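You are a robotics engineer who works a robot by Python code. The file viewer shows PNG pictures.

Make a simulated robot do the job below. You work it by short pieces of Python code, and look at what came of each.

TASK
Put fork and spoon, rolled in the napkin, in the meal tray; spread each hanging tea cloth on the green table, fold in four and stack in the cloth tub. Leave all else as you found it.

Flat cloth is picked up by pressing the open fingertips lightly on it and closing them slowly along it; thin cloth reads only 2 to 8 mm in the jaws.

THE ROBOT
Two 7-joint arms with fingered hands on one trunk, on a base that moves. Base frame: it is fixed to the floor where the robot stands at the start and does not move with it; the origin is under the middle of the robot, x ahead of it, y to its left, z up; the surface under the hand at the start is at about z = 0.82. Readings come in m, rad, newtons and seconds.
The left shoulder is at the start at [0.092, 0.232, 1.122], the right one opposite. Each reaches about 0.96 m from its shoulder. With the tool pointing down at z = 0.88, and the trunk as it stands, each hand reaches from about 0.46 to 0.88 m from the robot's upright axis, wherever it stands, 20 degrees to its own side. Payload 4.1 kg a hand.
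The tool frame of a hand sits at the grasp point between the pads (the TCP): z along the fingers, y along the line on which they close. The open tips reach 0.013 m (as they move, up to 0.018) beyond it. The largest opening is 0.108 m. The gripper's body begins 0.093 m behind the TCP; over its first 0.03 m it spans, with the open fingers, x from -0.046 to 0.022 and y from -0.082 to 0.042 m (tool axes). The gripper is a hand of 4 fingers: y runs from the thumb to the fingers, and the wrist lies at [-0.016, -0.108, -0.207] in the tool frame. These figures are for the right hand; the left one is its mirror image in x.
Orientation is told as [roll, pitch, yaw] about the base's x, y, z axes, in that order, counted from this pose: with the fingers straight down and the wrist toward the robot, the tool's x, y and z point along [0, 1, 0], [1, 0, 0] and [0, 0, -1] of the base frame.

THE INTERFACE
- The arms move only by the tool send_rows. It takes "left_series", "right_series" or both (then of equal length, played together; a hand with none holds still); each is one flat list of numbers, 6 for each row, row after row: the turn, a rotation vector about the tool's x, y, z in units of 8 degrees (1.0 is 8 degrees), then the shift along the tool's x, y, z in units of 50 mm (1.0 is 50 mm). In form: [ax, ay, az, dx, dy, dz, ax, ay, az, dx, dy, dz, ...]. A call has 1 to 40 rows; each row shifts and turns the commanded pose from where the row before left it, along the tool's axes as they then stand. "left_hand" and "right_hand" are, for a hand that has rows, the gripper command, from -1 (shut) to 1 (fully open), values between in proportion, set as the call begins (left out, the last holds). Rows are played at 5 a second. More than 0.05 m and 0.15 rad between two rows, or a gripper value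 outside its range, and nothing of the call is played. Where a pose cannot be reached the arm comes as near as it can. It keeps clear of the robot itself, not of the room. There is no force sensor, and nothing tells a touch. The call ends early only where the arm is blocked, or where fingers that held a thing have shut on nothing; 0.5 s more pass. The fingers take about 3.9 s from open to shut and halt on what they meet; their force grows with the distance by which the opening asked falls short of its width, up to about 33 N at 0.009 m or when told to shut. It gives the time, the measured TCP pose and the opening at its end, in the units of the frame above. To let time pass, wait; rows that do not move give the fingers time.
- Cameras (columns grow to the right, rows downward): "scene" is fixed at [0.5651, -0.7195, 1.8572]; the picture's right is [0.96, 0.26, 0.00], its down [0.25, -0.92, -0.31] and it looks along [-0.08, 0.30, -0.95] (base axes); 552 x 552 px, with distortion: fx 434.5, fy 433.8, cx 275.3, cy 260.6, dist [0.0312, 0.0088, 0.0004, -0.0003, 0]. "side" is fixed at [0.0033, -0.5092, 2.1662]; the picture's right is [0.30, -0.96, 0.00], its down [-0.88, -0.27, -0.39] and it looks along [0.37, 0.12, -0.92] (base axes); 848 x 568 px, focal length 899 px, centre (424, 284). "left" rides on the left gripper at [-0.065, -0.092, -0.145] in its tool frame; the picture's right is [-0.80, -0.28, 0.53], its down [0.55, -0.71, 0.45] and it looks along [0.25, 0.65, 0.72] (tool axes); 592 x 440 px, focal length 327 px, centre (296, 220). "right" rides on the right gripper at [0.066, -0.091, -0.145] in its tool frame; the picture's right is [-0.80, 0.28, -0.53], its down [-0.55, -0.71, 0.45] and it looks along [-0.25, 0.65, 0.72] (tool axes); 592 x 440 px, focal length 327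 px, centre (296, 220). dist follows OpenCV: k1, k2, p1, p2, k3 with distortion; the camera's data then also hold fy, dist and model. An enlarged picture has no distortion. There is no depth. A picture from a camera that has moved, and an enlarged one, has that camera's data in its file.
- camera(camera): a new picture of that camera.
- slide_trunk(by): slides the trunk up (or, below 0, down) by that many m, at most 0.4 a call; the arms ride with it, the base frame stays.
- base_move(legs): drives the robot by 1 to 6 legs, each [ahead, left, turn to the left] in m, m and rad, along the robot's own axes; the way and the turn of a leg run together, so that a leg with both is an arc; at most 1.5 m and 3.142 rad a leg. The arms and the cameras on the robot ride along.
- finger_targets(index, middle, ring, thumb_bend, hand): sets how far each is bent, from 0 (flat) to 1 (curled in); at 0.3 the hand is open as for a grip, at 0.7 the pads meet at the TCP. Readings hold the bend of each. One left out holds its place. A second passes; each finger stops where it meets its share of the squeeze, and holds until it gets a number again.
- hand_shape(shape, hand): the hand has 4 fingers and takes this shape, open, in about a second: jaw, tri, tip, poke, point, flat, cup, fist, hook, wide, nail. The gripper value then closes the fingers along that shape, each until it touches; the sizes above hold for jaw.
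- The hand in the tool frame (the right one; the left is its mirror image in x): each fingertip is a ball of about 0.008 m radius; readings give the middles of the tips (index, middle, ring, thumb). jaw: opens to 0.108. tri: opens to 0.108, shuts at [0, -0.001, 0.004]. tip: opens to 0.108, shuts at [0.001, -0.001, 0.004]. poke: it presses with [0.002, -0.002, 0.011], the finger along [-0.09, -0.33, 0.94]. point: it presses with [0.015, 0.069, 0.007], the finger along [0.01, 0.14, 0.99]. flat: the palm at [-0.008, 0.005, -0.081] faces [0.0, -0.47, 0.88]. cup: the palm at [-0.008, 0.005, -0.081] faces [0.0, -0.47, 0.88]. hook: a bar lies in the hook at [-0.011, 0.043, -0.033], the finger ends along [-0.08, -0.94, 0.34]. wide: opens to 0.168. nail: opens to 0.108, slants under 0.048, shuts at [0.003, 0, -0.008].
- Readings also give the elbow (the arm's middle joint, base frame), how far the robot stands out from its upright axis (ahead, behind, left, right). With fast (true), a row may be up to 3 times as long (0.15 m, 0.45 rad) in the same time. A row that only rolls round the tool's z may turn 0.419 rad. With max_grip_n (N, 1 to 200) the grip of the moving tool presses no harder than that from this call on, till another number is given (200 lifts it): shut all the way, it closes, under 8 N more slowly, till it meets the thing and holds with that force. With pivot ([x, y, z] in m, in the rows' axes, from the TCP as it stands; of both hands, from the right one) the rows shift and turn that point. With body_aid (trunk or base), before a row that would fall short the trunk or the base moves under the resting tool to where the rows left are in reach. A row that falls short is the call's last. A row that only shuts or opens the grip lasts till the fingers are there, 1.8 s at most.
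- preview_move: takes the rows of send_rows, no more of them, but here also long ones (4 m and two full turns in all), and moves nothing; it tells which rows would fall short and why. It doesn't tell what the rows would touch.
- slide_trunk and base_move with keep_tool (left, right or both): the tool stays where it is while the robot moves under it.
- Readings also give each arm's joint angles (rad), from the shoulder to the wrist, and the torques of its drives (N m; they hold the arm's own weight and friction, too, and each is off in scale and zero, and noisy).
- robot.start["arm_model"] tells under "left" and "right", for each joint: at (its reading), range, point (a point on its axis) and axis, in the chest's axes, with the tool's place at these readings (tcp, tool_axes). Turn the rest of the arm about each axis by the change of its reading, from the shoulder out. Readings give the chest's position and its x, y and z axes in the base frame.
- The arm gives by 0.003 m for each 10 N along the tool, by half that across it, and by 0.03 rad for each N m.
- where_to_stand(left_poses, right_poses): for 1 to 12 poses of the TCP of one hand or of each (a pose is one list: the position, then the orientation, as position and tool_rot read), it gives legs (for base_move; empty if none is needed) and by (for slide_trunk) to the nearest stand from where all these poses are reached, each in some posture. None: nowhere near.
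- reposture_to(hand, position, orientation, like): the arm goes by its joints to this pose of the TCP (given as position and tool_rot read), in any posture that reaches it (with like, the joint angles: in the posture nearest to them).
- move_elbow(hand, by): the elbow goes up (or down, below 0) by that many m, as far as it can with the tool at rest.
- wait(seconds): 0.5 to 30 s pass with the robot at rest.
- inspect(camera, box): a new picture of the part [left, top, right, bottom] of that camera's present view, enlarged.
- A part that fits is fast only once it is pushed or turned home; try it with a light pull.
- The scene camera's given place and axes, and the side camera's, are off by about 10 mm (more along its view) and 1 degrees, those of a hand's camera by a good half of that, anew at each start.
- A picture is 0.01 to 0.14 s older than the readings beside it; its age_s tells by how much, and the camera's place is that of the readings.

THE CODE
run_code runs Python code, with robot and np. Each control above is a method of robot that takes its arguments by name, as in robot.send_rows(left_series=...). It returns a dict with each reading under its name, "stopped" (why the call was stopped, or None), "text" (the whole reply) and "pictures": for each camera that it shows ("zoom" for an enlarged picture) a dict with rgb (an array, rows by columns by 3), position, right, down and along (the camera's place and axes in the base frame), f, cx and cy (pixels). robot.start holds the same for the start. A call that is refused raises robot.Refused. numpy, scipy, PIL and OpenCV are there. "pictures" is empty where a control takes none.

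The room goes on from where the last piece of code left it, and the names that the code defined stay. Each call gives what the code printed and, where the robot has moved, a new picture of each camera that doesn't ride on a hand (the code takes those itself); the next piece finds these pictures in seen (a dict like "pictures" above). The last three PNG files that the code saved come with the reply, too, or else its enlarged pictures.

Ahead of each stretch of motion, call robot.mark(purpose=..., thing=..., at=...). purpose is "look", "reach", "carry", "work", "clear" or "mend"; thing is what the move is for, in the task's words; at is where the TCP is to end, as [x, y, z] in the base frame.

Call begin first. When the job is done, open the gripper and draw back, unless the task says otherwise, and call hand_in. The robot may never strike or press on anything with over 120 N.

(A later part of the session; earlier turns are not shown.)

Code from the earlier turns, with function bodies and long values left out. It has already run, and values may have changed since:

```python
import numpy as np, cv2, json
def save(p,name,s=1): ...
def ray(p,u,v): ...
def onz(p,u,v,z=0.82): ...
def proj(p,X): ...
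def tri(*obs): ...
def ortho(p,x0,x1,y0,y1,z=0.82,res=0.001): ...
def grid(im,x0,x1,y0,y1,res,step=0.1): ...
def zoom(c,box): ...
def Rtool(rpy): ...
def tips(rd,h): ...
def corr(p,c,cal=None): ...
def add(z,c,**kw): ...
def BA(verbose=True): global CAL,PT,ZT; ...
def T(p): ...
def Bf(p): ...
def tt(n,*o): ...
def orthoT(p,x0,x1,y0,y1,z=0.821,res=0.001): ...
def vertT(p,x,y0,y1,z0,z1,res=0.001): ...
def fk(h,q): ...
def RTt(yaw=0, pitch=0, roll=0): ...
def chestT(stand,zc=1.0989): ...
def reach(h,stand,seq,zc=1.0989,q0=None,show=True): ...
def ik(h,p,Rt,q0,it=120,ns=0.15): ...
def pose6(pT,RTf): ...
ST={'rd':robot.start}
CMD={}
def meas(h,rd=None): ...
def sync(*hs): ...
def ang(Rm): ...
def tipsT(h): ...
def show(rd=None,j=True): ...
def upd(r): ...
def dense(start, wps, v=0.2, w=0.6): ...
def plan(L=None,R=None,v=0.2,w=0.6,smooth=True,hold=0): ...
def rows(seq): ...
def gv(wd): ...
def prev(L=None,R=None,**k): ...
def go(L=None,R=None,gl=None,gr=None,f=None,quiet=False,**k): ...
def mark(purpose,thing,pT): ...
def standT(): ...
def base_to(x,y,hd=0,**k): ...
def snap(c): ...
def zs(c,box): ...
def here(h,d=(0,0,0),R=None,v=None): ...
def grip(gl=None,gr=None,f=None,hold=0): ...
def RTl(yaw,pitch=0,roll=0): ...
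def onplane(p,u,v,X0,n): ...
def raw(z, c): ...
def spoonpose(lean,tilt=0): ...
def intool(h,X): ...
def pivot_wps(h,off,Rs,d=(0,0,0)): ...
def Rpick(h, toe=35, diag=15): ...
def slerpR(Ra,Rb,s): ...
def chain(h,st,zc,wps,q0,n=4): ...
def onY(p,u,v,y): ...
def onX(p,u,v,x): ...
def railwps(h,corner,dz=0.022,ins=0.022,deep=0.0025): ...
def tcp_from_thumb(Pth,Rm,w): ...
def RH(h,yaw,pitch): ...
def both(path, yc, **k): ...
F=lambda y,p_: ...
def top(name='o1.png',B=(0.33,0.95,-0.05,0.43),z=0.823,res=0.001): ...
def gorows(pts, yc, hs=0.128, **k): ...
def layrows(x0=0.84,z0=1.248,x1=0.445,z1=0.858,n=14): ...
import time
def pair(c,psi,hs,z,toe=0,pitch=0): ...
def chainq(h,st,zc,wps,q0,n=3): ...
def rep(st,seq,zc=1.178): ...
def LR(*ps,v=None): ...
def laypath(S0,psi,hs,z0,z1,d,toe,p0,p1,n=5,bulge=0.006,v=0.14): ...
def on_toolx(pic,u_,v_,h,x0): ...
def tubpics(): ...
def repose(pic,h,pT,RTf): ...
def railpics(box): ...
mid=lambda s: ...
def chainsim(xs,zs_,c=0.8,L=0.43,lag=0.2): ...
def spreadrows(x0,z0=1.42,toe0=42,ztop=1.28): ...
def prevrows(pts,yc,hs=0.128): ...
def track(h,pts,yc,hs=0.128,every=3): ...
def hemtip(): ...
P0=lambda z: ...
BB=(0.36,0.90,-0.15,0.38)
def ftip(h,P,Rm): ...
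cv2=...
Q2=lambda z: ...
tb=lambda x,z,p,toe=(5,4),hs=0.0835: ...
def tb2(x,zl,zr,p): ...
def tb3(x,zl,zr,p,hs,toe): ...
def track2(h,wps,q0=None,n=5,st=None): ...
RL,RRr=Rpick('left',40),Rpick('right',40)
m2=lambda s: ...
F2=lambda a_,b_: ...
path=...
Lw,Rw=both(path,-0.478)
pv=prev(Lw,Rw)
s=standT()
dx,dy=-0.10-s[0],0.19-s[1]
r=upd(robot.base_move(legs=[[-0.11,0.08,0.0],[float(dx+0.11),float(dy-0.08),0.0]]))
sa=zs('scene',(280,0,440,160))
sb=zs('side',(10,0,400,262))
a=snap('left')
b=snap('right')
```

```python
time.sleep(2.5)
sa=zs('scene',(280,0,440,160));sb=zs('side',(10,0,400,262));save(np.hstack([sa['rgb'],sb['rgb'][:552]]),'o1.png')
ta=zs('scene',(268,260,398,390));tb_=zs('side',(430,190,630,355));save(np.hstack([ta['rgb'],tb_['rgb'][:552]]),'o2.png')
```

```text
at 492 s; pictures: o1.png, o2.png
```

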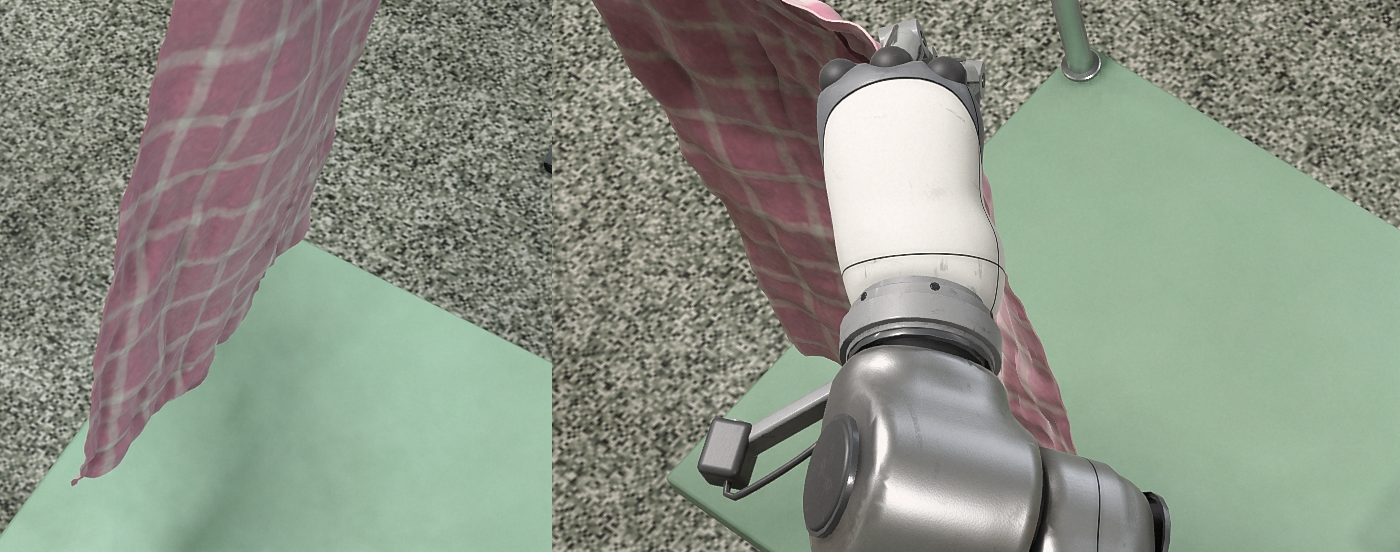

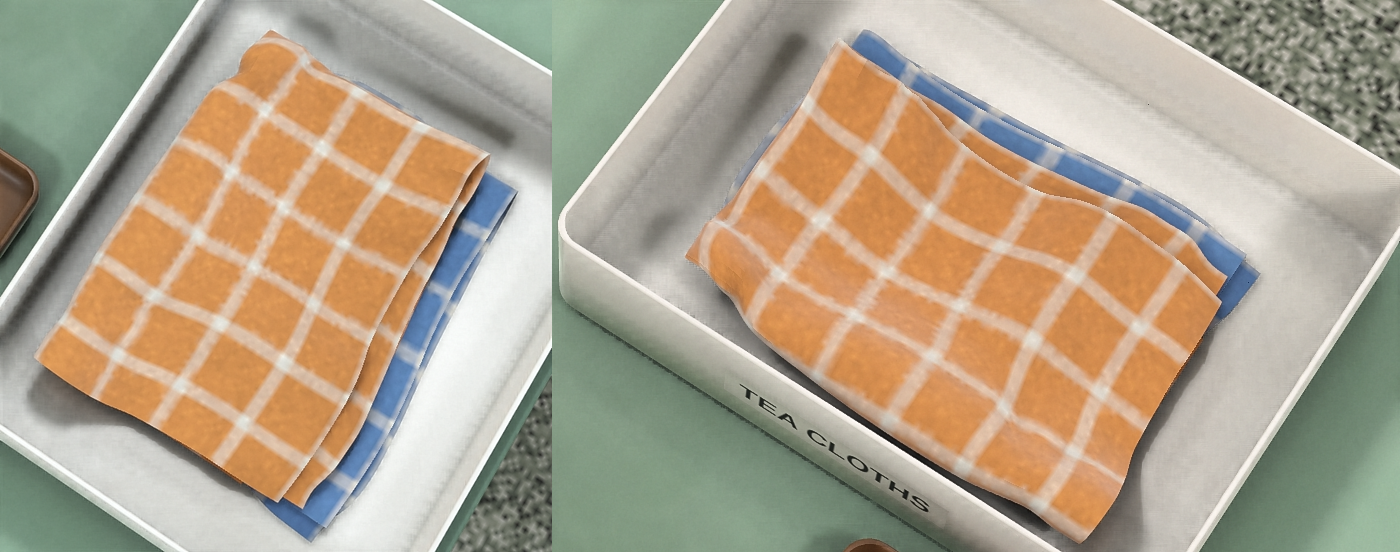

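```python
for n_,pa,pb in (('L1',(265,110),(780,275)),('L2',(323,147),(822,220)),('L3',(383,185),(873,157)),('Lcorner far',(489,155),(842,41)),('Lcorner near',(272,31),(686,258)),('M1',(197,235),(932,357)),('M2',(255,268),(960,305)),('M3',(315,302),(998,250)),('R1',(118,355),(1073,452)),('R3',(245,423),(1138,328)),('Rcorner near',(36,356),(1083,541)),('Rcorner far',(279,502),(1222,300)),('Lspine',(212,85),(750,320))):
    tt(n_,(ta,*pa),(tb_,pb[0]-552,pb[1]))
hl=tt('hem L',(sa,309,230),(sb,805-552,355))
print([T(onz(sa,73,485,z)) for z in (0.99,1.0,1.01)])
sync()
YC=0.18
SR=spreadrows(0.4977,toe0=40);pv=prevrows(SR,YC,0.125)
track('left',SR,YC,0.125,5);track('right',SR,YC,0.125,5)
```

```text
L1 [ 0.6941 -0.2191  0.8524] [0.0004, 0.0004]
L2 [ 0.7318 -0.218   0.8461] [0.0006, 0.0006]
L3 [ 0.7704 -0.2207  0.853 ] [0.001, 0.001]
Lcorner far [ 0.8101 -0.1764  0.861 ] [0.0009, 0.0009]
Lcorner near [ 0.6737 -0.1795  0.8586] [0.0005, 0.0005]
M1 [ 0.7002 -0.2996  0.8521] [0.0002, 0.0002]
M2 [ 0.7358 -0.2944  0.8376] [0.0001, 0.0001]
M3 [ 0.7729 -0.2922  0.832 ] [0.0009, 0.0009]
R1 [ 0.6993 -0.3775  0.8478] [0.0, 0.0]
R3 [ 0.7753 -0.3686  0.8346] [0.0001, 0.0001]
Rcorner near [ 0.6632 -0.4035  0.8533] [0.0005, 0.0005]
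Rcorner far [ 0.8122 -0.3934  0.8311] [0.0002, 0.0002]
Lspine [ 0.6629 -0.224   0.8623] [0.0013, 0.0013]
hem L [0.4874 0.2903 0.9665] [0.0042, 0.0042]
[array([ 0.467 , -0.0013,  0.99  ]), array([ 0.4703, -0.0071,  1.    ]), array([ 0.4737, -0.0129,  1.01  ])]
26 every row is in reach
left fingertips at the last pose, as now bent (base frame): [[0.52, 0.14, 0.852], [0.539, 0.15, 0.852], [0.543, 0.18, 0.922], [0.526, 0.151, 0.85]]
right fingertips at the last pose, as now bent (base frame): [[0.452, -0.081, 0.852], [0.457, -0.098, 0.852], [0.44, -0.128, 0.922], [0.447, -0.092, 0.85]]
left 0 [ 0.508  1.416 39.89  51.89 ] e0.000 [ 2.27  1.52 -1.94  2.08  0.19 -0.17  1.93] elb [0.12 0.72 1.41]
left 5 [ 0.686  1.344 37.956 49.956] e0.000 [ 1.78  1.2  -1.62  1.56  0.04 -0.02  1.9 ] elb [0.25 0.66 1.34]
left 10 [ 0.866  1.28  36.    48.   ] e0.000 [ 1.66  0.64 -1.67  0.5   0.2   0.46  1.74] elb [0.36 0.49 1.26]
left 15 [ 0.735  1.136 38.857 38.714] e0.000 [ 1.48  1.03 -1.56  1.41 -0.02  0.03  1.76] elb [0.3  0.64 1.24]
left 20 [ 0.595  0.996 42.429 28.357] e0.000 [ 1.33  1.19 -1.65  1.85 -0.15 -0.19  1.77] elb [0.25 0.7  1.22]
left 25 [ 0.455  0.856 46.    18.   ] e0.000 [ 1.15  1.19 -1.8   2.1  -0.3  -0.4   1.72] elb [0.23 0.71 1.17]
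right 0 [ 0.508  1.416 39.89  51.89 ] e0.000 [ 2.34  1.49 -2.03  1.96 -0.34 -0.06  2.49] elb [ 0.11 -0.35  1.42]
right 5 [ 0.686  1.344 37.956 49.956] e0.000 [ 1.75  1.16 -1.55  1.45 -0.4   0.08  2.32] elb [ 0.25 -0.3   1.34]
right 10 [ 0.866  1.28  36.    48.   ] e0.000 [ 1.63  0.48 -1.39  0.19 -0.15  0.63  1.84] elb [ 0.37 -0.08  1.24]
right 15 [ 0.735  1.136 38.857 38.714] e0.000 [ 1.43  0.98 -1.44  1.28 -0.55  0.15  2.23] elb [ 0.3  -0.28  1.23]
right 20 [ 0.595  0.996 42.429 28.357] e0.000 [ 1.43  1.15 -1.75  1.74 -0.66 -0.09  2.33] elb [ 0.26 -0.33  1.24]
right 25 [ 0.455  0.856 46.    18.   ] e0.000 [ 1.42  1.13 -2.1   2.01 -0.69 -0.38  2.25] elb [ 0.26 -0.32  1.22]
at 492 s; pictures: scene, side
```

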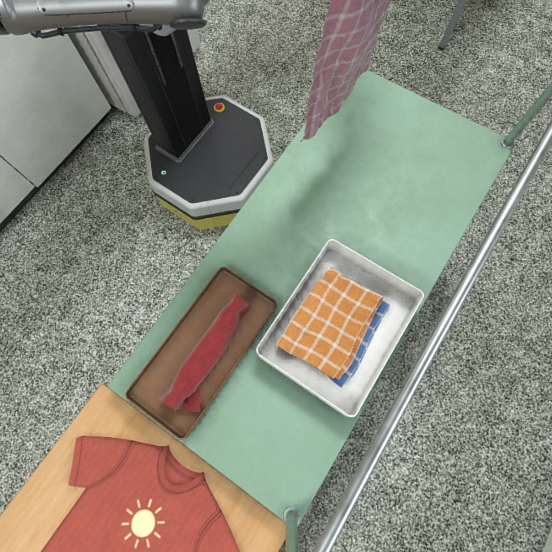

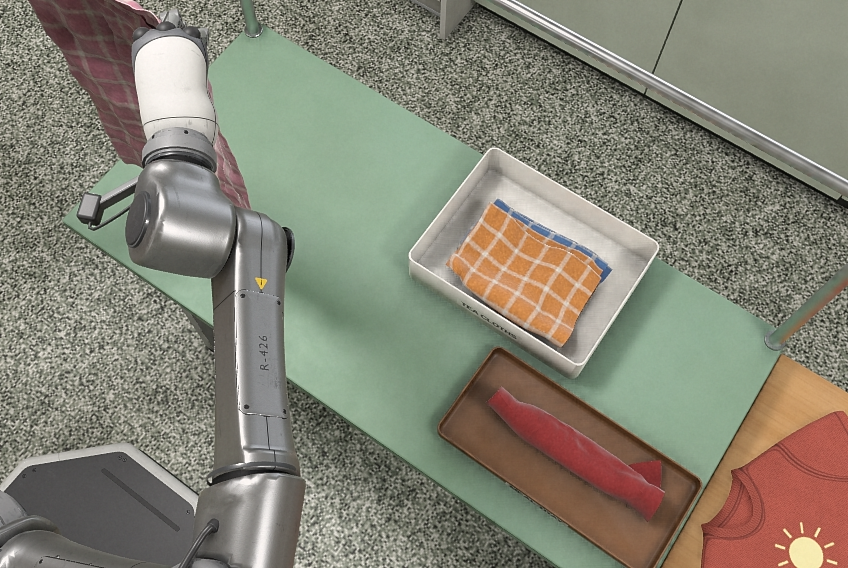

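```python
time.sleep(3)
sa=zs('scene',(285,45,385,145));sb=zs('side',(80,100,260,220));save(np.hstack([sa['rgb'],sb['rgb'][:552]]),'o1.png')
```

```text
at 492 s; pictures: o1.png
```

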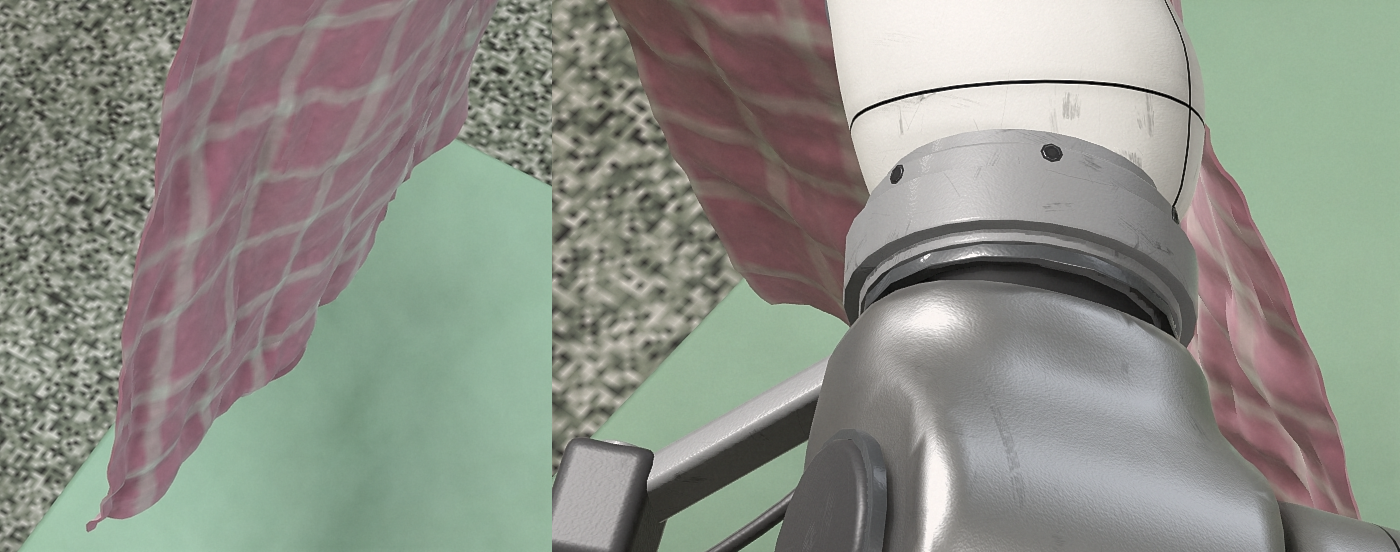

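```python
def pinktip():
    p=zs('scene',(285,45,385,145));im=p['rgb'].astype(int)
    m=(im[...,0]>im[...,1]+25)&(im[...,2]>im[...,1]-2)&(im[...,0]>90);m=cv2.morphologyEx(m.astype(np.uint8),cv2.MORPH_OPEN,np.ones((3,3),np.uint8))
    n_,lab,st_,_=cv2.connectedComponentsWithStats(m);k=1+np.argmax(st_[1:,4]);ys,xs=np.nonzero(lab==k);j=ys>=ys.max()-3
    return T(onz(p,xs[j].mean(),ys.max(),0.997)).round(3)
print(pinktip())
for i in range(4):
    r=upd(robot.wait(seconds=0.5));print(r['time'],pinktip())
sa=zs('scene',(285,45,385,145));sb=zs('side',(80,100,260,220));save(np.hstack([sa['rgb'],sb['rgb'][:552]]),'o1.png')
```

```text
[0.43  0.235 0.997]
492.7 [0.43  0.234 0.997]
493.6 [0.43  0.234 0.997]
494.6 [0.431 0.235 0.997]
495.5 [0.429 0.233 0.997]
at 495 s; pictures: scene, side, o1.png
```

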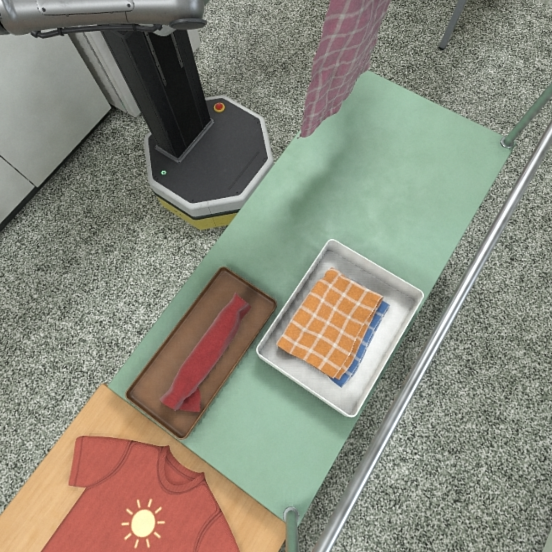

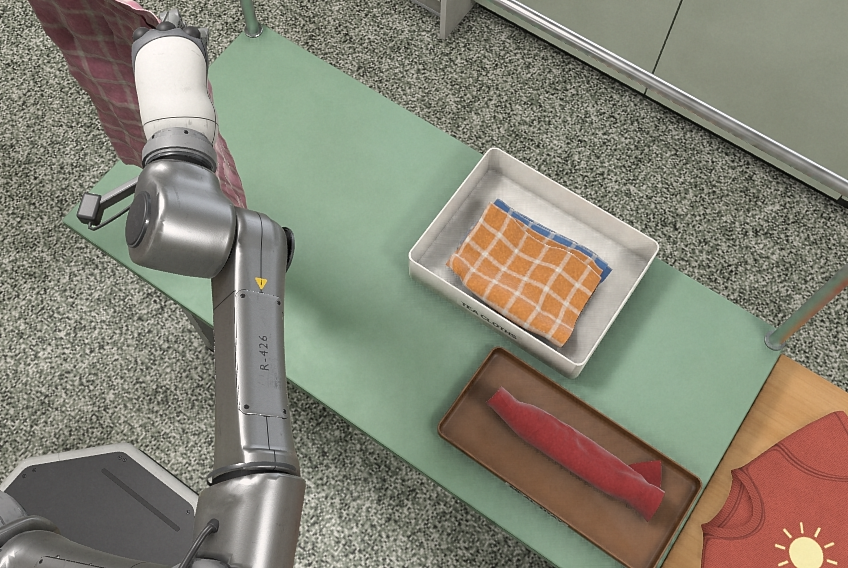

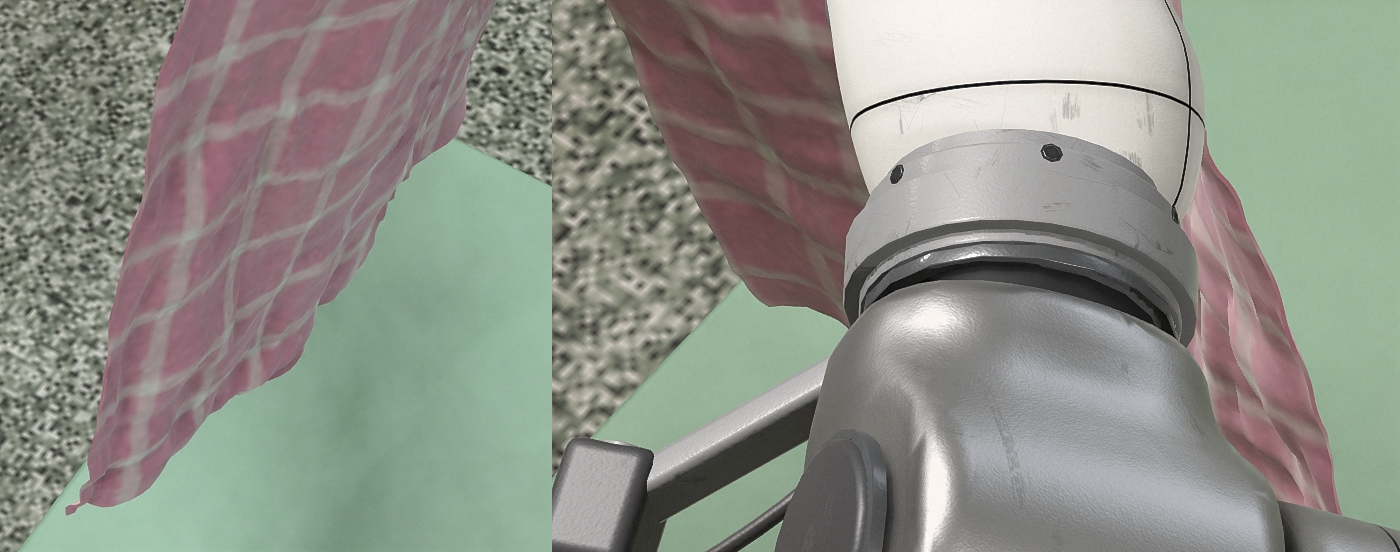

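```python
hl=tt('hem L',(sa,458,133),(sb,772-552,305));print([T(onz(sa,70,512,z)) for z in (0.99,1.0,1.01)])
def seqs(pts,yc,hs,dl=0.018,xend=0.0):
    n=len(pts);out={}
    for h,sg in (('left',1),('right',-1)):
        s=[CMD[h]]
        for i,(x,z,y,p_) in enumerate(pts):
            d=np.zeros(3)
            if h=='left':
                if i<11: d[2]=dl*min(1,(i+1)/5)
                else:
                    t=(i-11)/(n-12);d[2]=dl*(1-t);d[0]=-dl*t
            s.append((np.array([x,yc+sg*hs,z])+d,RH(h,y,p_)))
        out[h]=s
    return out
SR=[(x,z,y,p_+ (3*min(1,i/10) if i<11 else 3*max(0,1-(i-10)/4))) for i,(x,z,y,p_) in enumerate(spreadrows(0.4977,toe0=40))]
SQ=seqs(SR,YC,0.1245)
a_={h+'_series':rows(s) for h,s in SQ.items()}
pv=robot.preview_move(**a_);print(pv['text'][:200])
if 'every row is in reach' in pv['text']:
    mark('work','pink tea cloth',SQ['right'][-1][0])
    r=upd(robot.send_rows(**a_));CMD.update({h:s[-1] for h,s in SQ.items()});print(r['stopped']);show()
    sc,sd=top()
    a=snap('left');b=snap('right');save(np.hstack([a['rgb'],b['rgb']]),'o2.png',1.3)
```

```text
hem L [0.4866 0.2879 0.9645] [0.0061, 0.0061]
[array([0.4554, 0.0018, 0.99  ]), array([ 0.4589, -0.004 ,  1.    ]), array([ 0.4624, -0.0098,  1.01  ])]
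every row is in reach
left fingertips at the last pose, as now bent (base frame): [[0.503, 0.146, 0.852], [0.521, 0.156, 0.852], [0.526, 0.185, 0.922], [0.508, 0.157, 0.85]]
right fingertips at the la
None
t 501.2 stopped None
left [0.4362 0.3031 0.8564] [-46.   18.3   0. ] w 0.0 dev [-0.8 -1.4  0.4] q [ 1.13  1.22 -1.81  2.18 -0.34 -0.46  1.72]
right [0.455  0.0564 0.8559] [45.9 18.3 -0.1] w 0.0 dev [-0.   0.9 -0.1] q [ 1.39  1.14 -2.08  2.05 -0.62 -0.41  2.15]
at 501 s; pictures: scene, side, o1.png, o2.png
```

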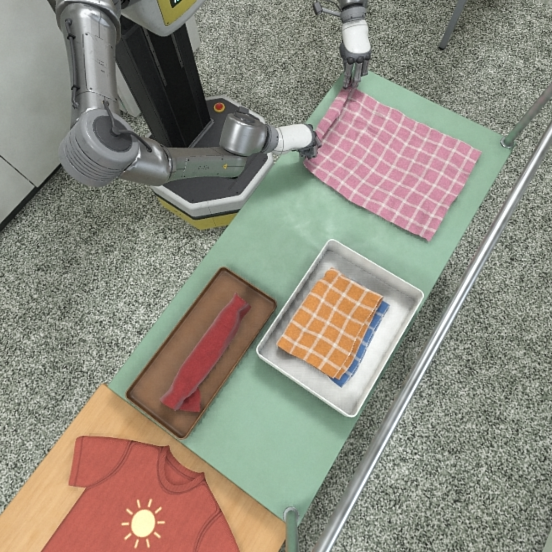

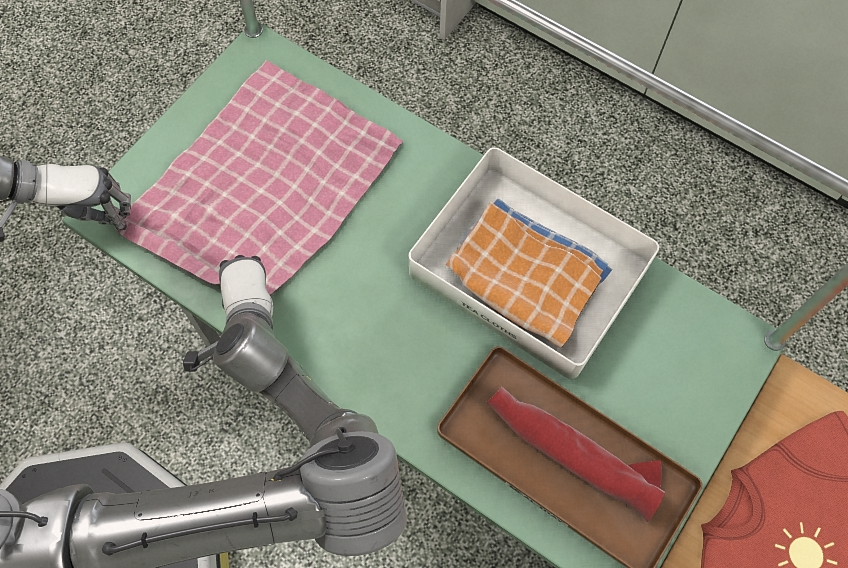

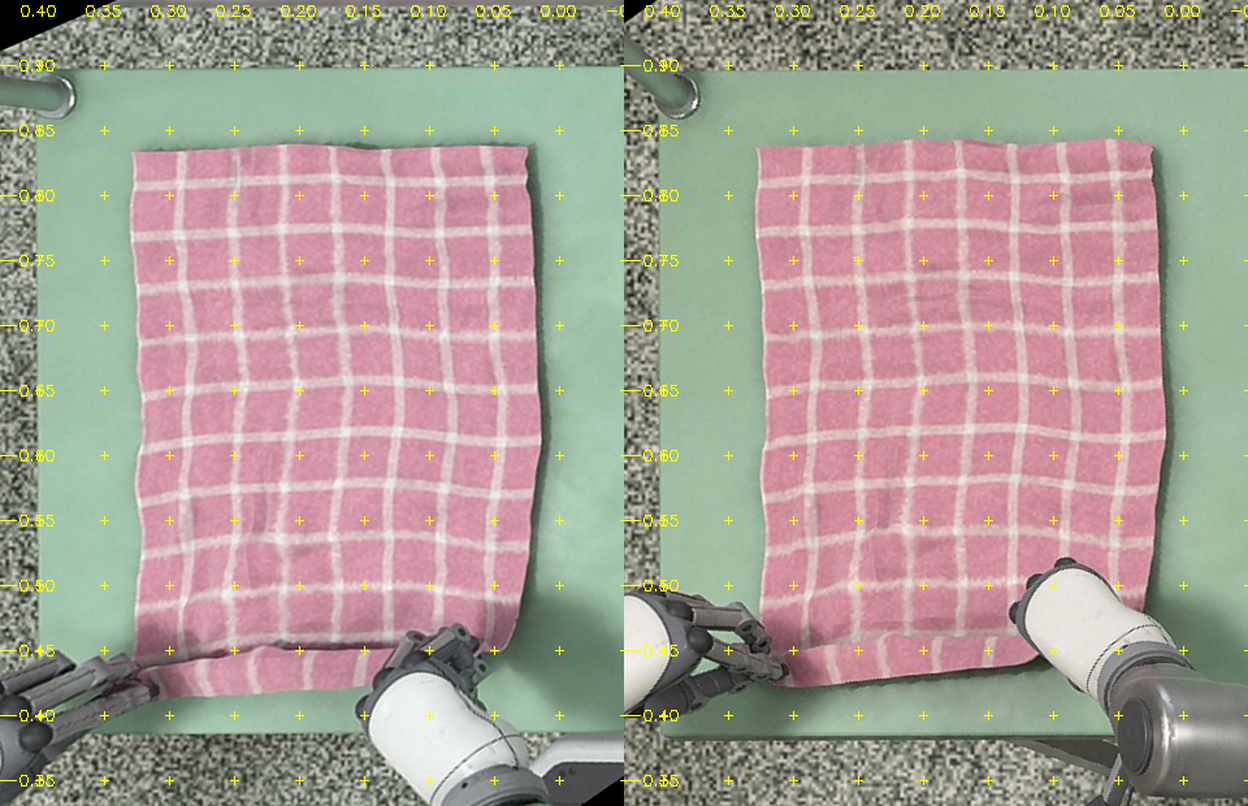

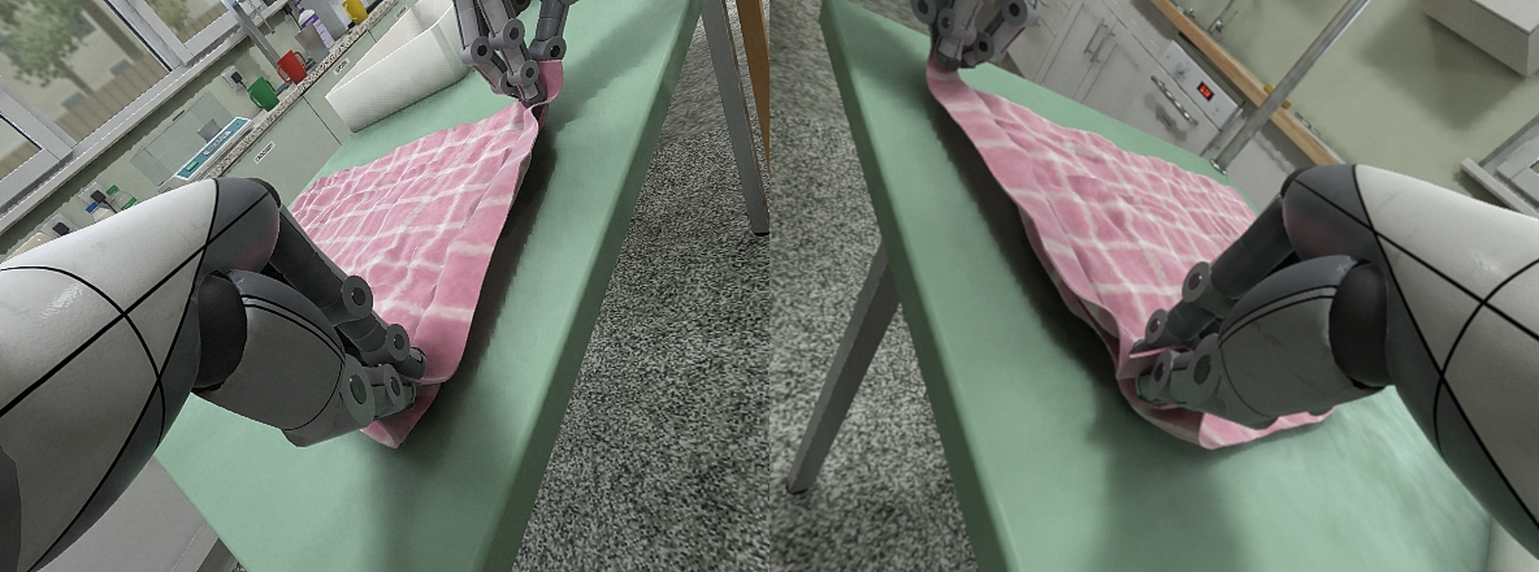

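```python
mark('clear','pink tea cloth',CMD['right'][0])
go([here('left',(0,0,-0.002),RH('left',46,15))],[here('right',(0,0,-0.002),RH('right',46,15))],gl=0.08,gr=0.08,hold=5)
sc,sd=top()
a=snap('left');b=snap('right');save(np.hstack([a['rgb'],b['rgb']]),'o2.png',1.3)
```

```text
t 503.4 stopped None
left [0.4388 0.3048 0.8533] [-46.   14.9  -0.2] w 0.0799 dev [ 1.8  0.3 -0.7] q [ 1.22  1.21 -1.88  2.18 -0.24 -0.46  1.68]
right [0.4571 0.0549 0.8532] [45.9 15.2 -0.1] w 0.0814 dev [ 2.1 -0.6 -0.8] q [ 1.46  1.12 -2.13  2.05 -0.55 -0.4   2.13]
at 503 s; pictures: scene, side, o1.png, o2.png
```

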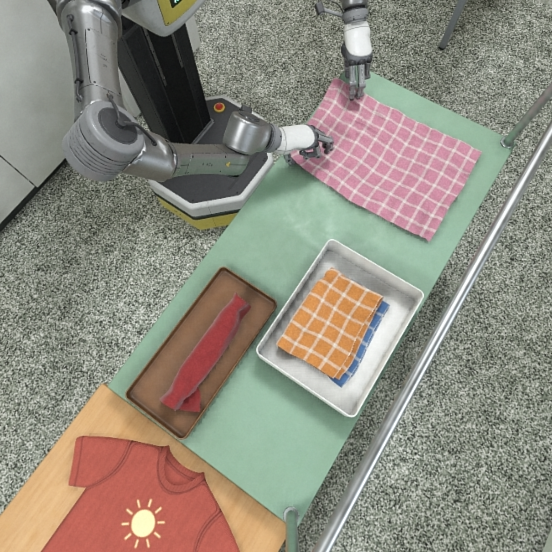

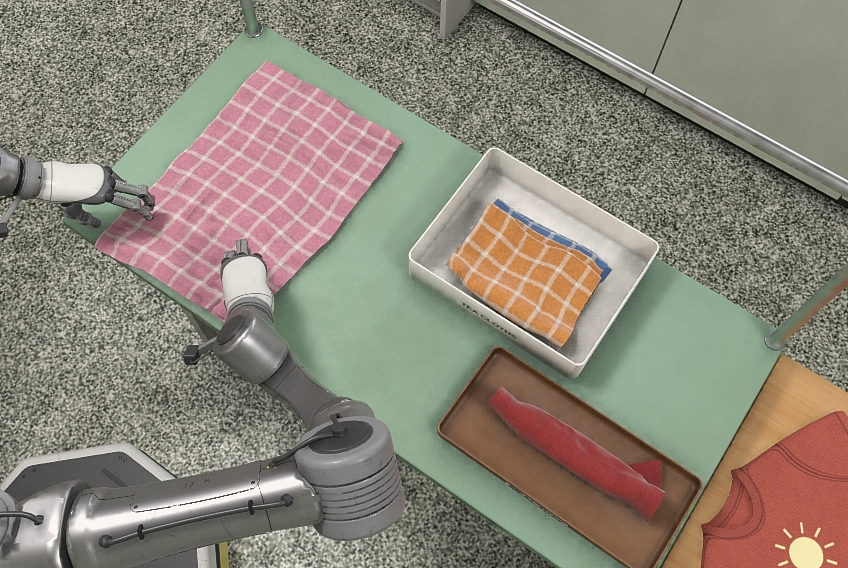

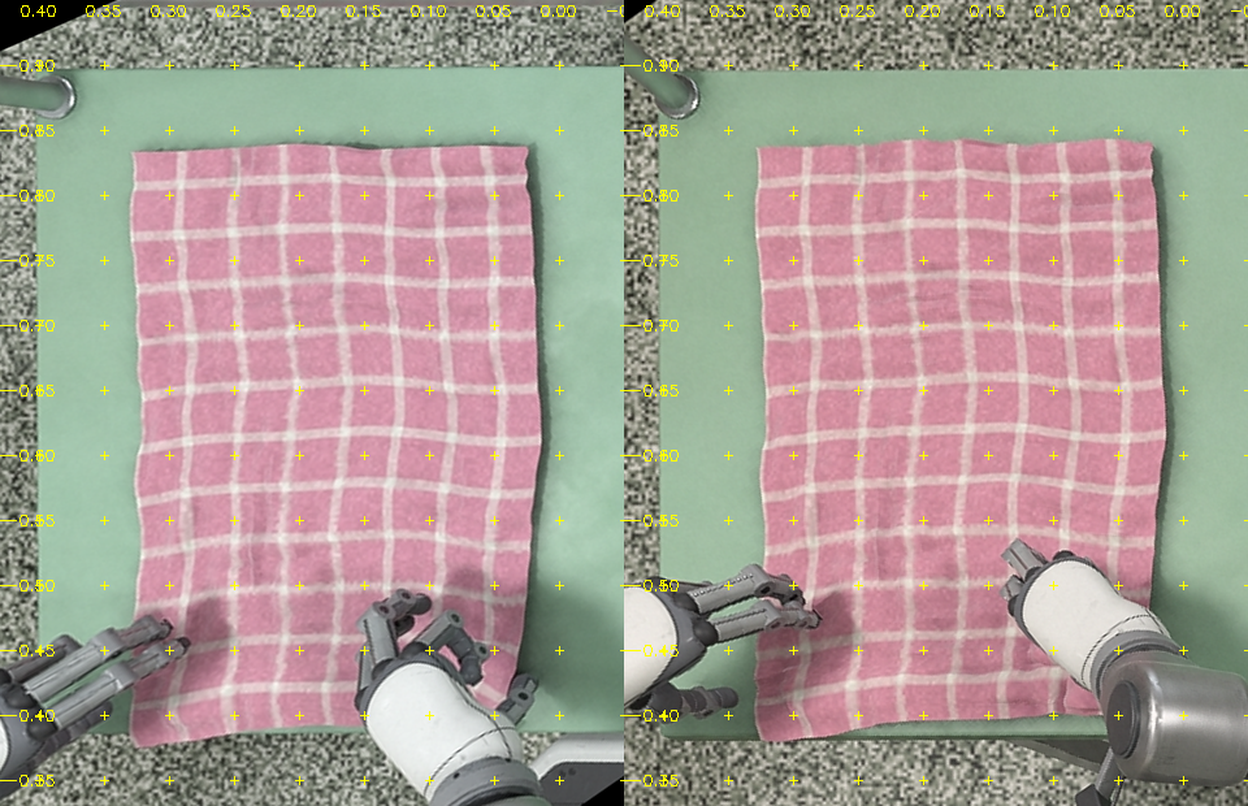

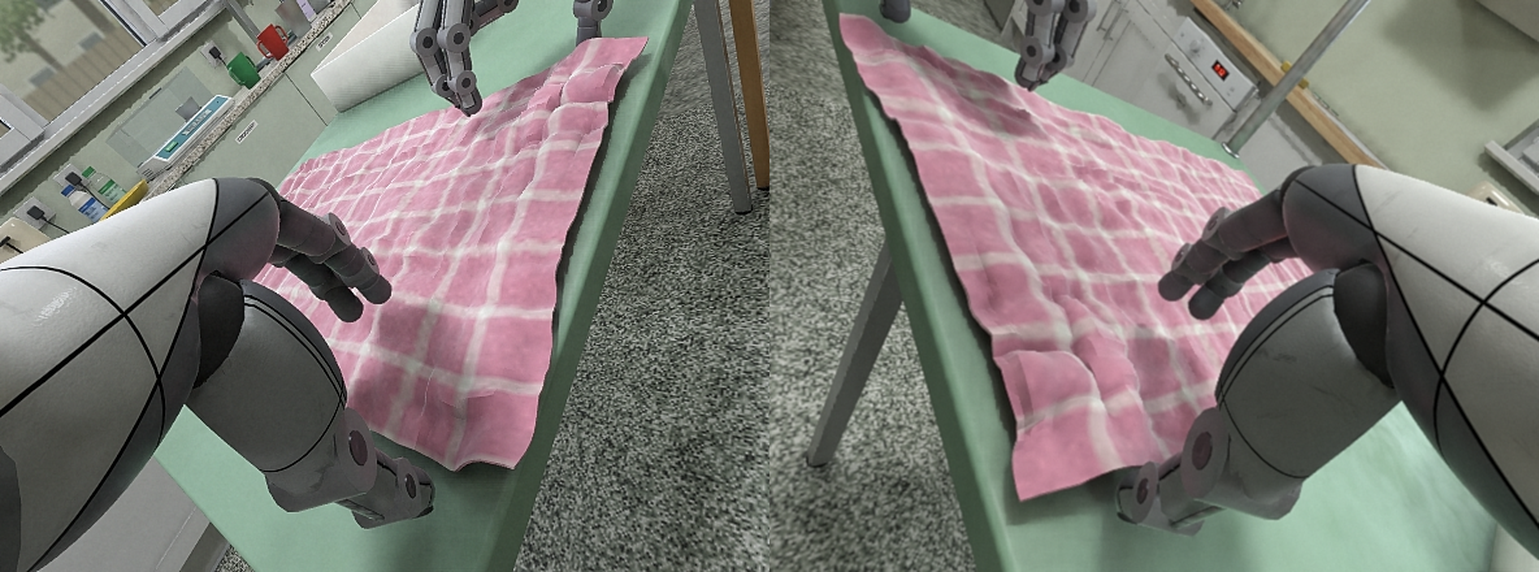

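```python
sync()
M1=(0.611,0.168)
mark('reach','pink tea cloth',(0.611,0.048,0.833))
L=[here('left',(-0.002,0.006,0.028),None,0.08),((0.53,0.30,0.895),RTt(-22,7),0.18)]
R=[here('right',(-0.002,-0.008,0.028),None,0.08),((0.535,0.045,0.895),RTt(22,7),0.18)]
L2,R2=LR(pair((0.60,0.168),0,0.12,0.876,5,1),pair(M1,0,0.12,0.857,4,0.5),v=[0.15,0.08]);L+=L2;R+=R2
pv=prev(L,R)
if 'every row is in reach' in pv['text']: go(L,R,f=15)
sc,sd=top('o1.png');print(ST['rd']['left_fingertips'],ST['rd']['right_fingertips'])
```

```text
10 rows: every row is in reach
left fingertips at the last pose, as now bent (base frame): [[0.711, 0.054, 0.855], [0.719, 0.07, 0.855], [0.673, 0.108, 0.918], [0.628, 0.103, 0.855]]
right fingertips at the last pose, as now bent (base frame): [[0.644, -0.15, 0.852], [0.639, -0.167, 0.853], [0.58, -0.171, 0.917], [0.547, -0.14, 0.854]]
t 505.8 stopped None
left [0.6114 0.2873 0.858 ] [-4.1  0.7  0.2] w 0.0799 dev [ 0.4 -0.7  1. ] q [ 1.59  0.81 -2.    1.82  0.67 -0.84  1.83]
right [0.6111 0.0484 0.8573] [4.2 0.3 0.2] w 0.0814 dev [0.1 0.4 0.3] q [ 1.69  0.79 -2.18  1.81  0.64 -0.7   1.94]
[[-0.0094, 0.0476, 0.0044], [0.0097, 0.0485, 0.0038], [0.0275, -0.0077, -0.0601], [0.0059, -0.0489, 0.0031]] [[0.0088, 0.0474, 0.0051], [-0.0088, 0.0475, 0.0045], [-0.0268, -0.0079, -0.06], [-0.004, -0.0481, 0.0025]]
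at 506 s; pictures: scene, side, o1.png
```

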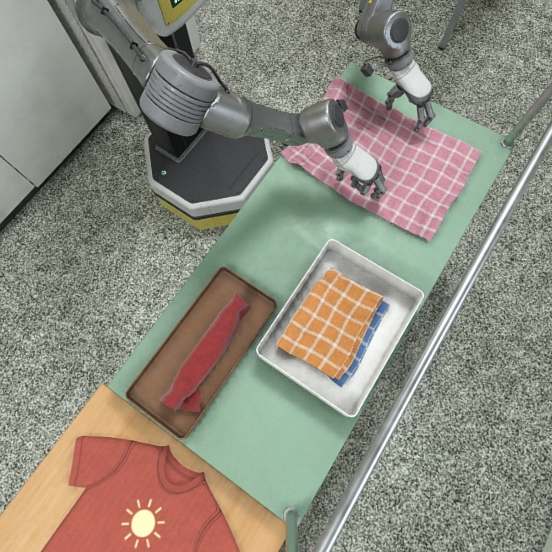

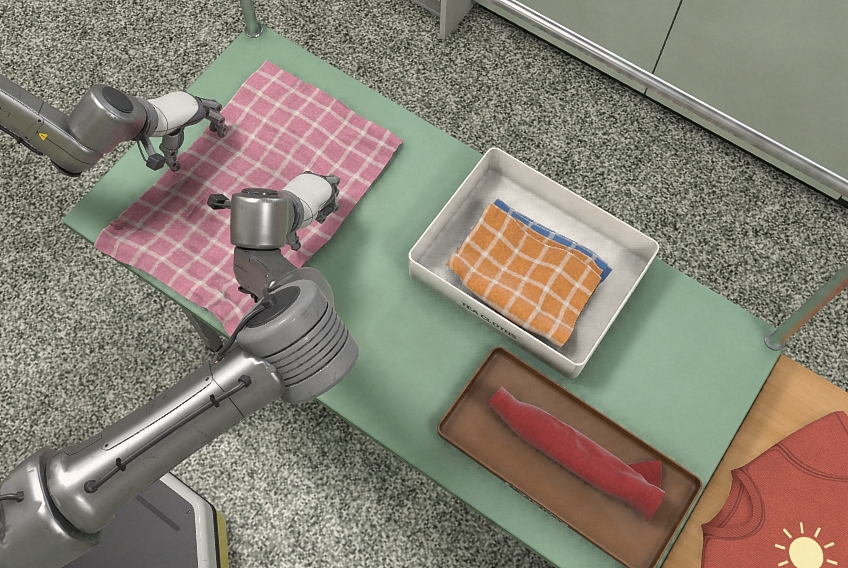

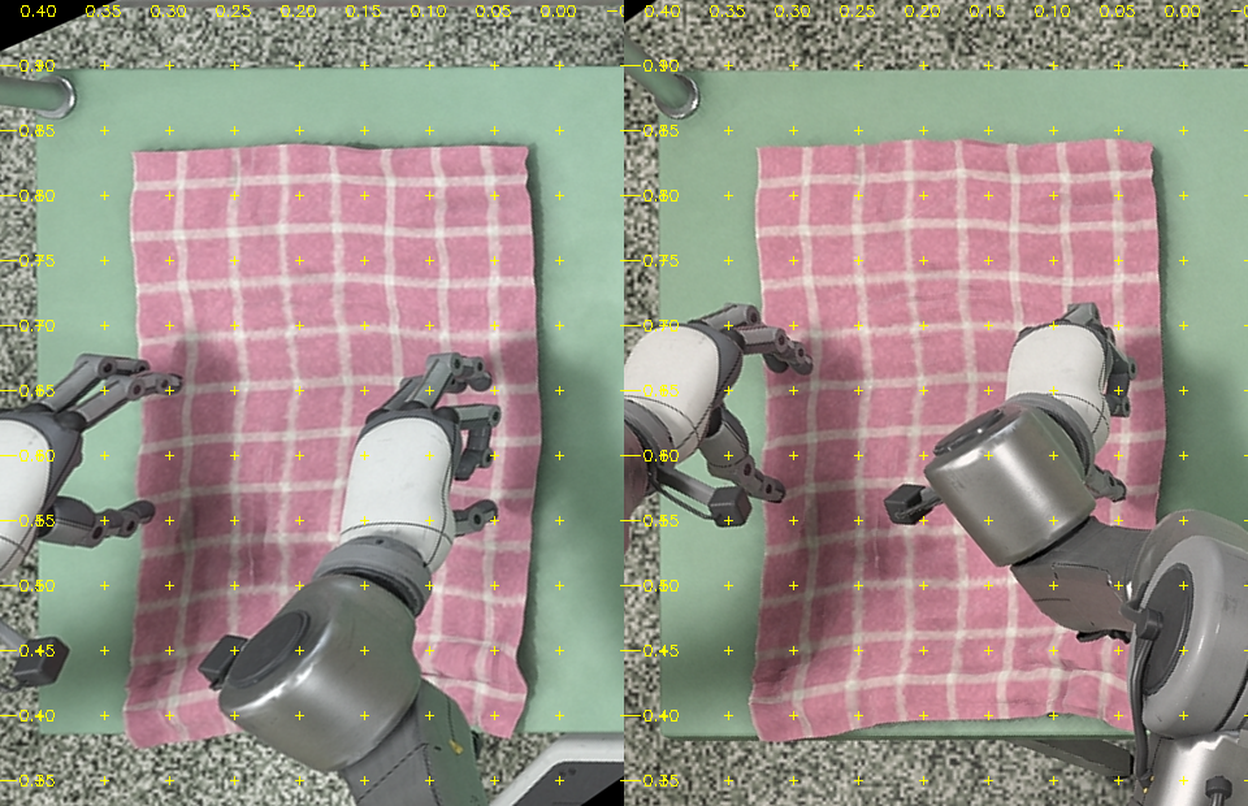

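```python
sync()
def lvl(h):
    t_=np.array(ST['rd'][h+'_fingertips']);return float(np.degrees(np.arctan((t_[:2,2].mean()-t_[3,2])/(t_[:2,1].mean()-t_[3,1]))))
pL,pR=np.clip(lvl('left'),0.3,1.1),np.clip(lvl('right'),0.3,1.1);print(pL,pR)
mk=lambda z,hs:([((0.6095,0.168+hs,z),RTt(-4,pL),0.05)],[((0.6115,0.168-hs,z),RTt(4,pR),0.05)])
go(*mk(0.8315,0.12))
mark('work','pink tea cloth',(0.6115,0.047,0.88))
grip(0,0,f=15,hold=2)
go(*mk(0.88,0.121))
sc,sd=top('o1.png')
save(np.hstack([snap('left')['rgb'],snap('right')['rgb']]),'o2.png',1.3)
```

```text
0.5909618125505459 1.1
t 506.8 stopped None
left [0.6091 0.2882 0.8328] [-3.9  0.6 -0.1] w 0.0799 dev [-0.4  0.2  1.3] q [ 1.53  0.79 -2.    1.79  0.62 -0.83  1.85]
right [0.6112 0.0479 0.8332] [ 3.7  1.  -0.5] w 0.0811 dev [-0.3 -0.1  1.7] q [ 1.63  0.77 -2.16  1.77  0.59 -0.72  1.96]
t 511.5 stopped None
left [0.6094 0.2879 0.8347] [-3.9  0.7 -0.2] w 0.0 dev [-0.1 -0.1  3.2] q [ 1.53  0.79 -1.99  1.78  0.63 -0.83  1.85]
right [0.6115 0.0491 0.8353] [ 3.8  1.3 -0.4] w 0.0 dev [-0.   1.1  3.8] q [ 1.63  0.77 -2.16  1.77  0.58 -0.72  1.96]
t 513.0 stopped None
left [0.6095 0.289  0.8801] [-3.9  0.6 -0.1] w 0.0 dev [ 0.  -0.   0.1] q [ 1.63  0.83 -2.    1.85  0.72 -0.84  1.82]
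right [0.6109 0.0475 0.8802] [ 3.7  1.2 -0.4] w 0.0 dev [-0.6  0.5  0.2] q [ 1.74  0.8  -2.18  1.84  0.67 -0.72  1.93]
at 513 s; pictures: scene, side, o1.png, o2.png
```

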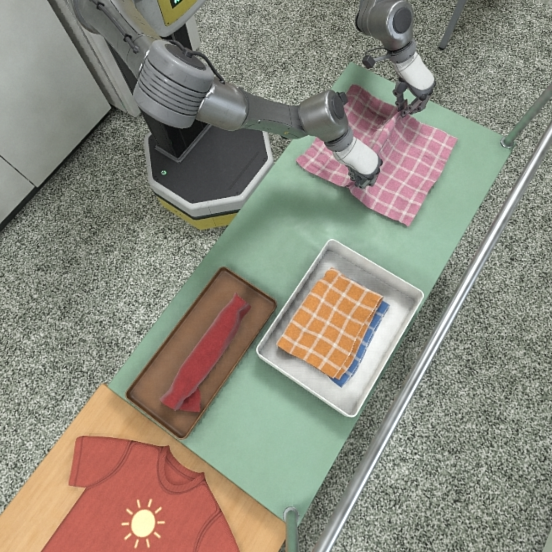

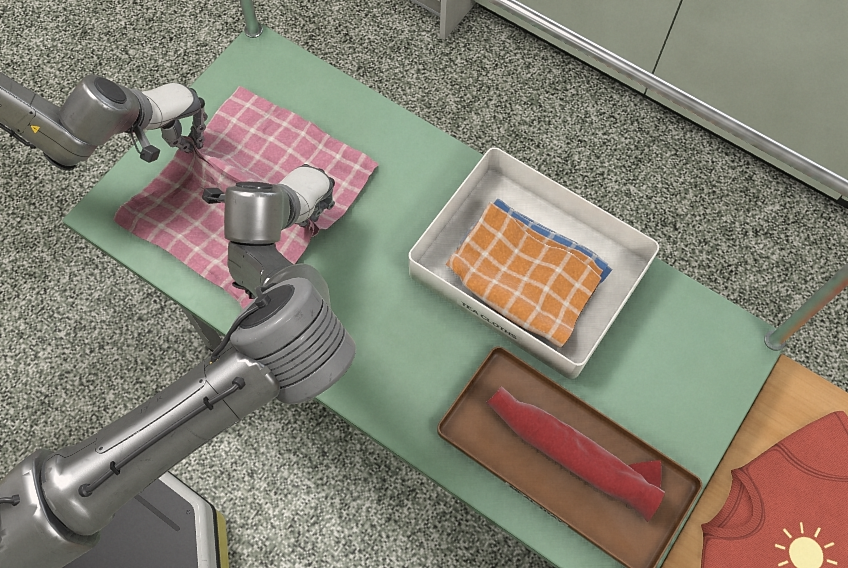

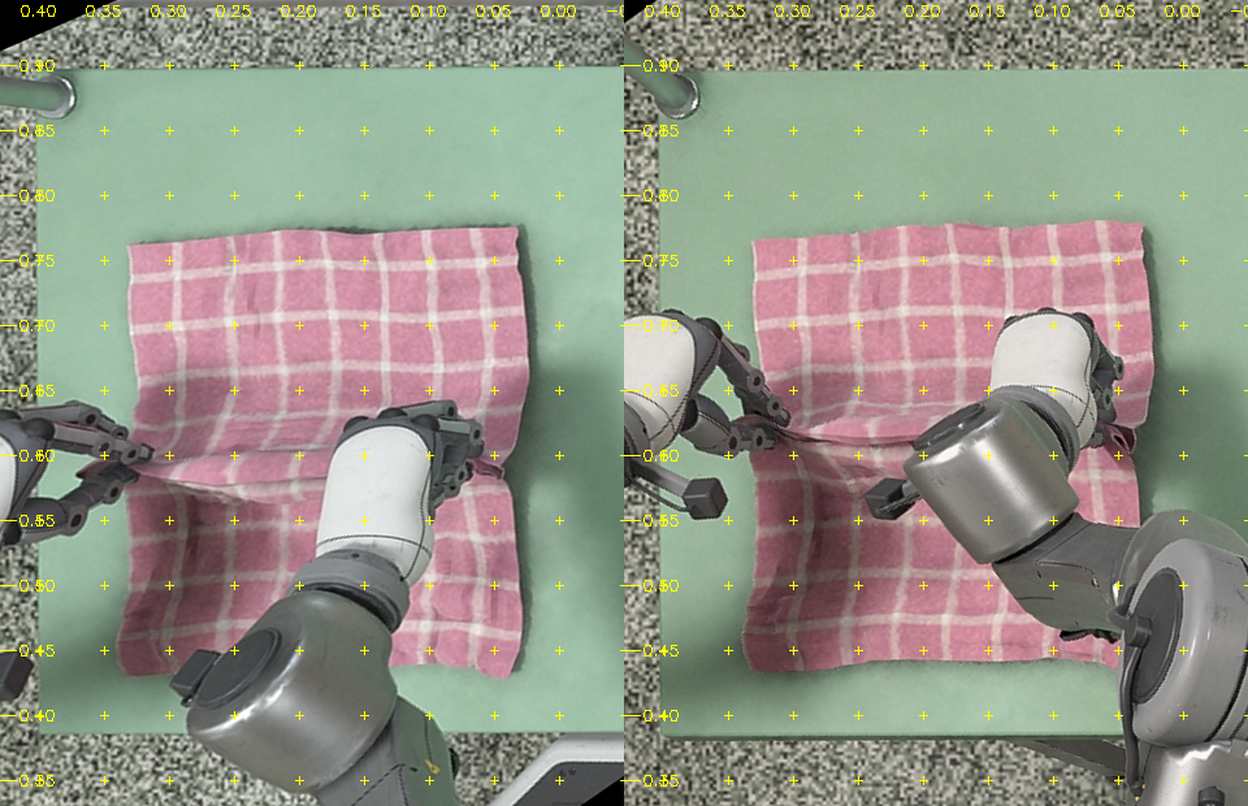

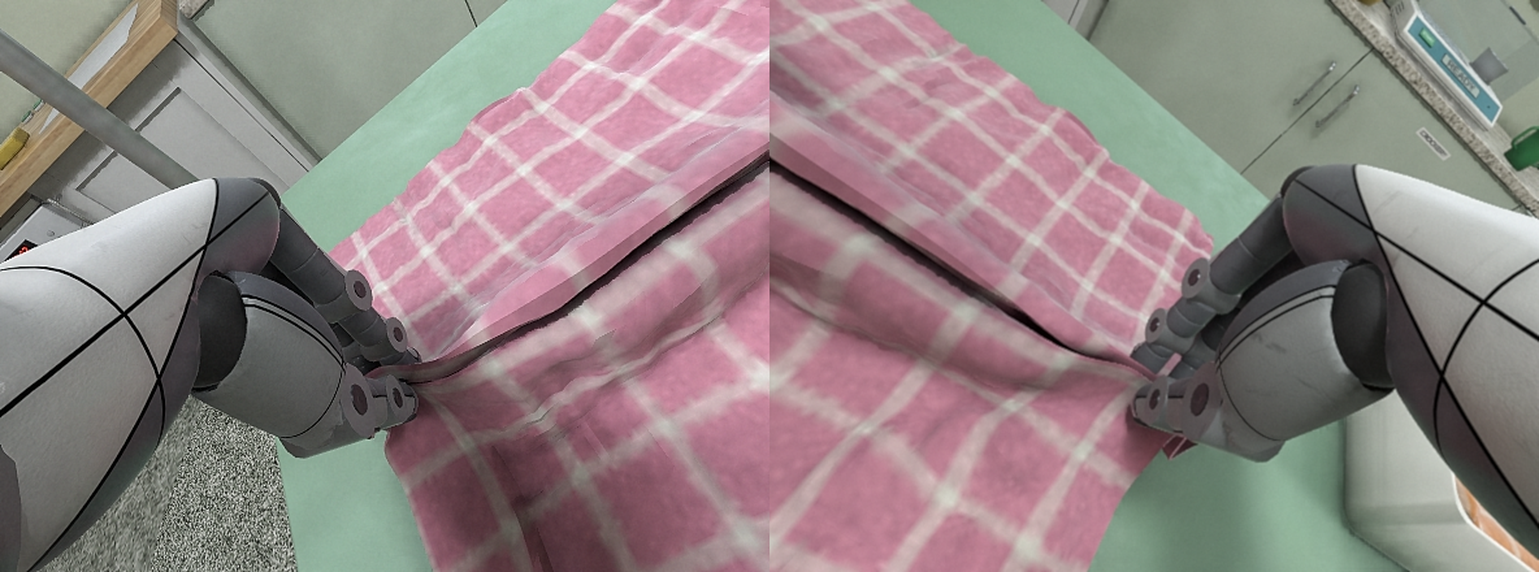

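```python
show()
print(BB)
```

```text
t 513.0 stopped None
left [0.6095 0.289  0.8801] [-3.9  0.6 -0.1] w 0.0 dev [ 0.  -0.   0.1] q [ 1.63  0.83 -2.    1.85  0.72 -0.84  1.82]
right [0.6109 0.0475 0.8802] [ 3.7  1.2 -0.4] w 0.0 dev [-0.6  0.5  0.2] q [ 1.74  0.8  -2.18  1.84  0.67 -0.72  1.93]
(0.36, 0.9, -0.15, 0.38)
at 513 s; pictures: none, as the robot has not moved
```

```python
sc,sd=top('o1.png',B=(0.36,0.9,-0.08,0.42),z=0.823)
pl,pr=snap('left'),snap('right');save(np.hstack([pl['rgb'],pr['rgb']]),'o2.png',1.3)
psi=-34;C=np.array([0.64,0.095]);u=np.array([np.cos(np.radians(psi)),np.sin(np.radians(psi))]);S0=C+0.095*u
L,R=LR(pair((0.61,0.168),-2,0.122,0.97,3,3),pair((0.655,0.135),-13,0.122,1.04,5,10),pair(S0,psi,0.122,1.05,6,20),v=[.15,.15,.13])
pv=prev(L,R,w=0.4)
```

```text
13 rows: every row is in reach
left fingertips at the last pose, as now bent (base frame): [[0.785, -0.119, 1.048], [0.8, -0.11, 1.048], [0.801, -0.072, 1.116], [0.787, -0.102, 1.043]]
right fingertips at the last pose, as now bent (base frame): [[0.607, -0.257, 1.048], [0.593, -0.271, 1.047], [0.559, -0.258, 1.116], [0.59, -0.252, 1.042]]
at 513 s; pictures: scene, side, o1.png, o2.png
```

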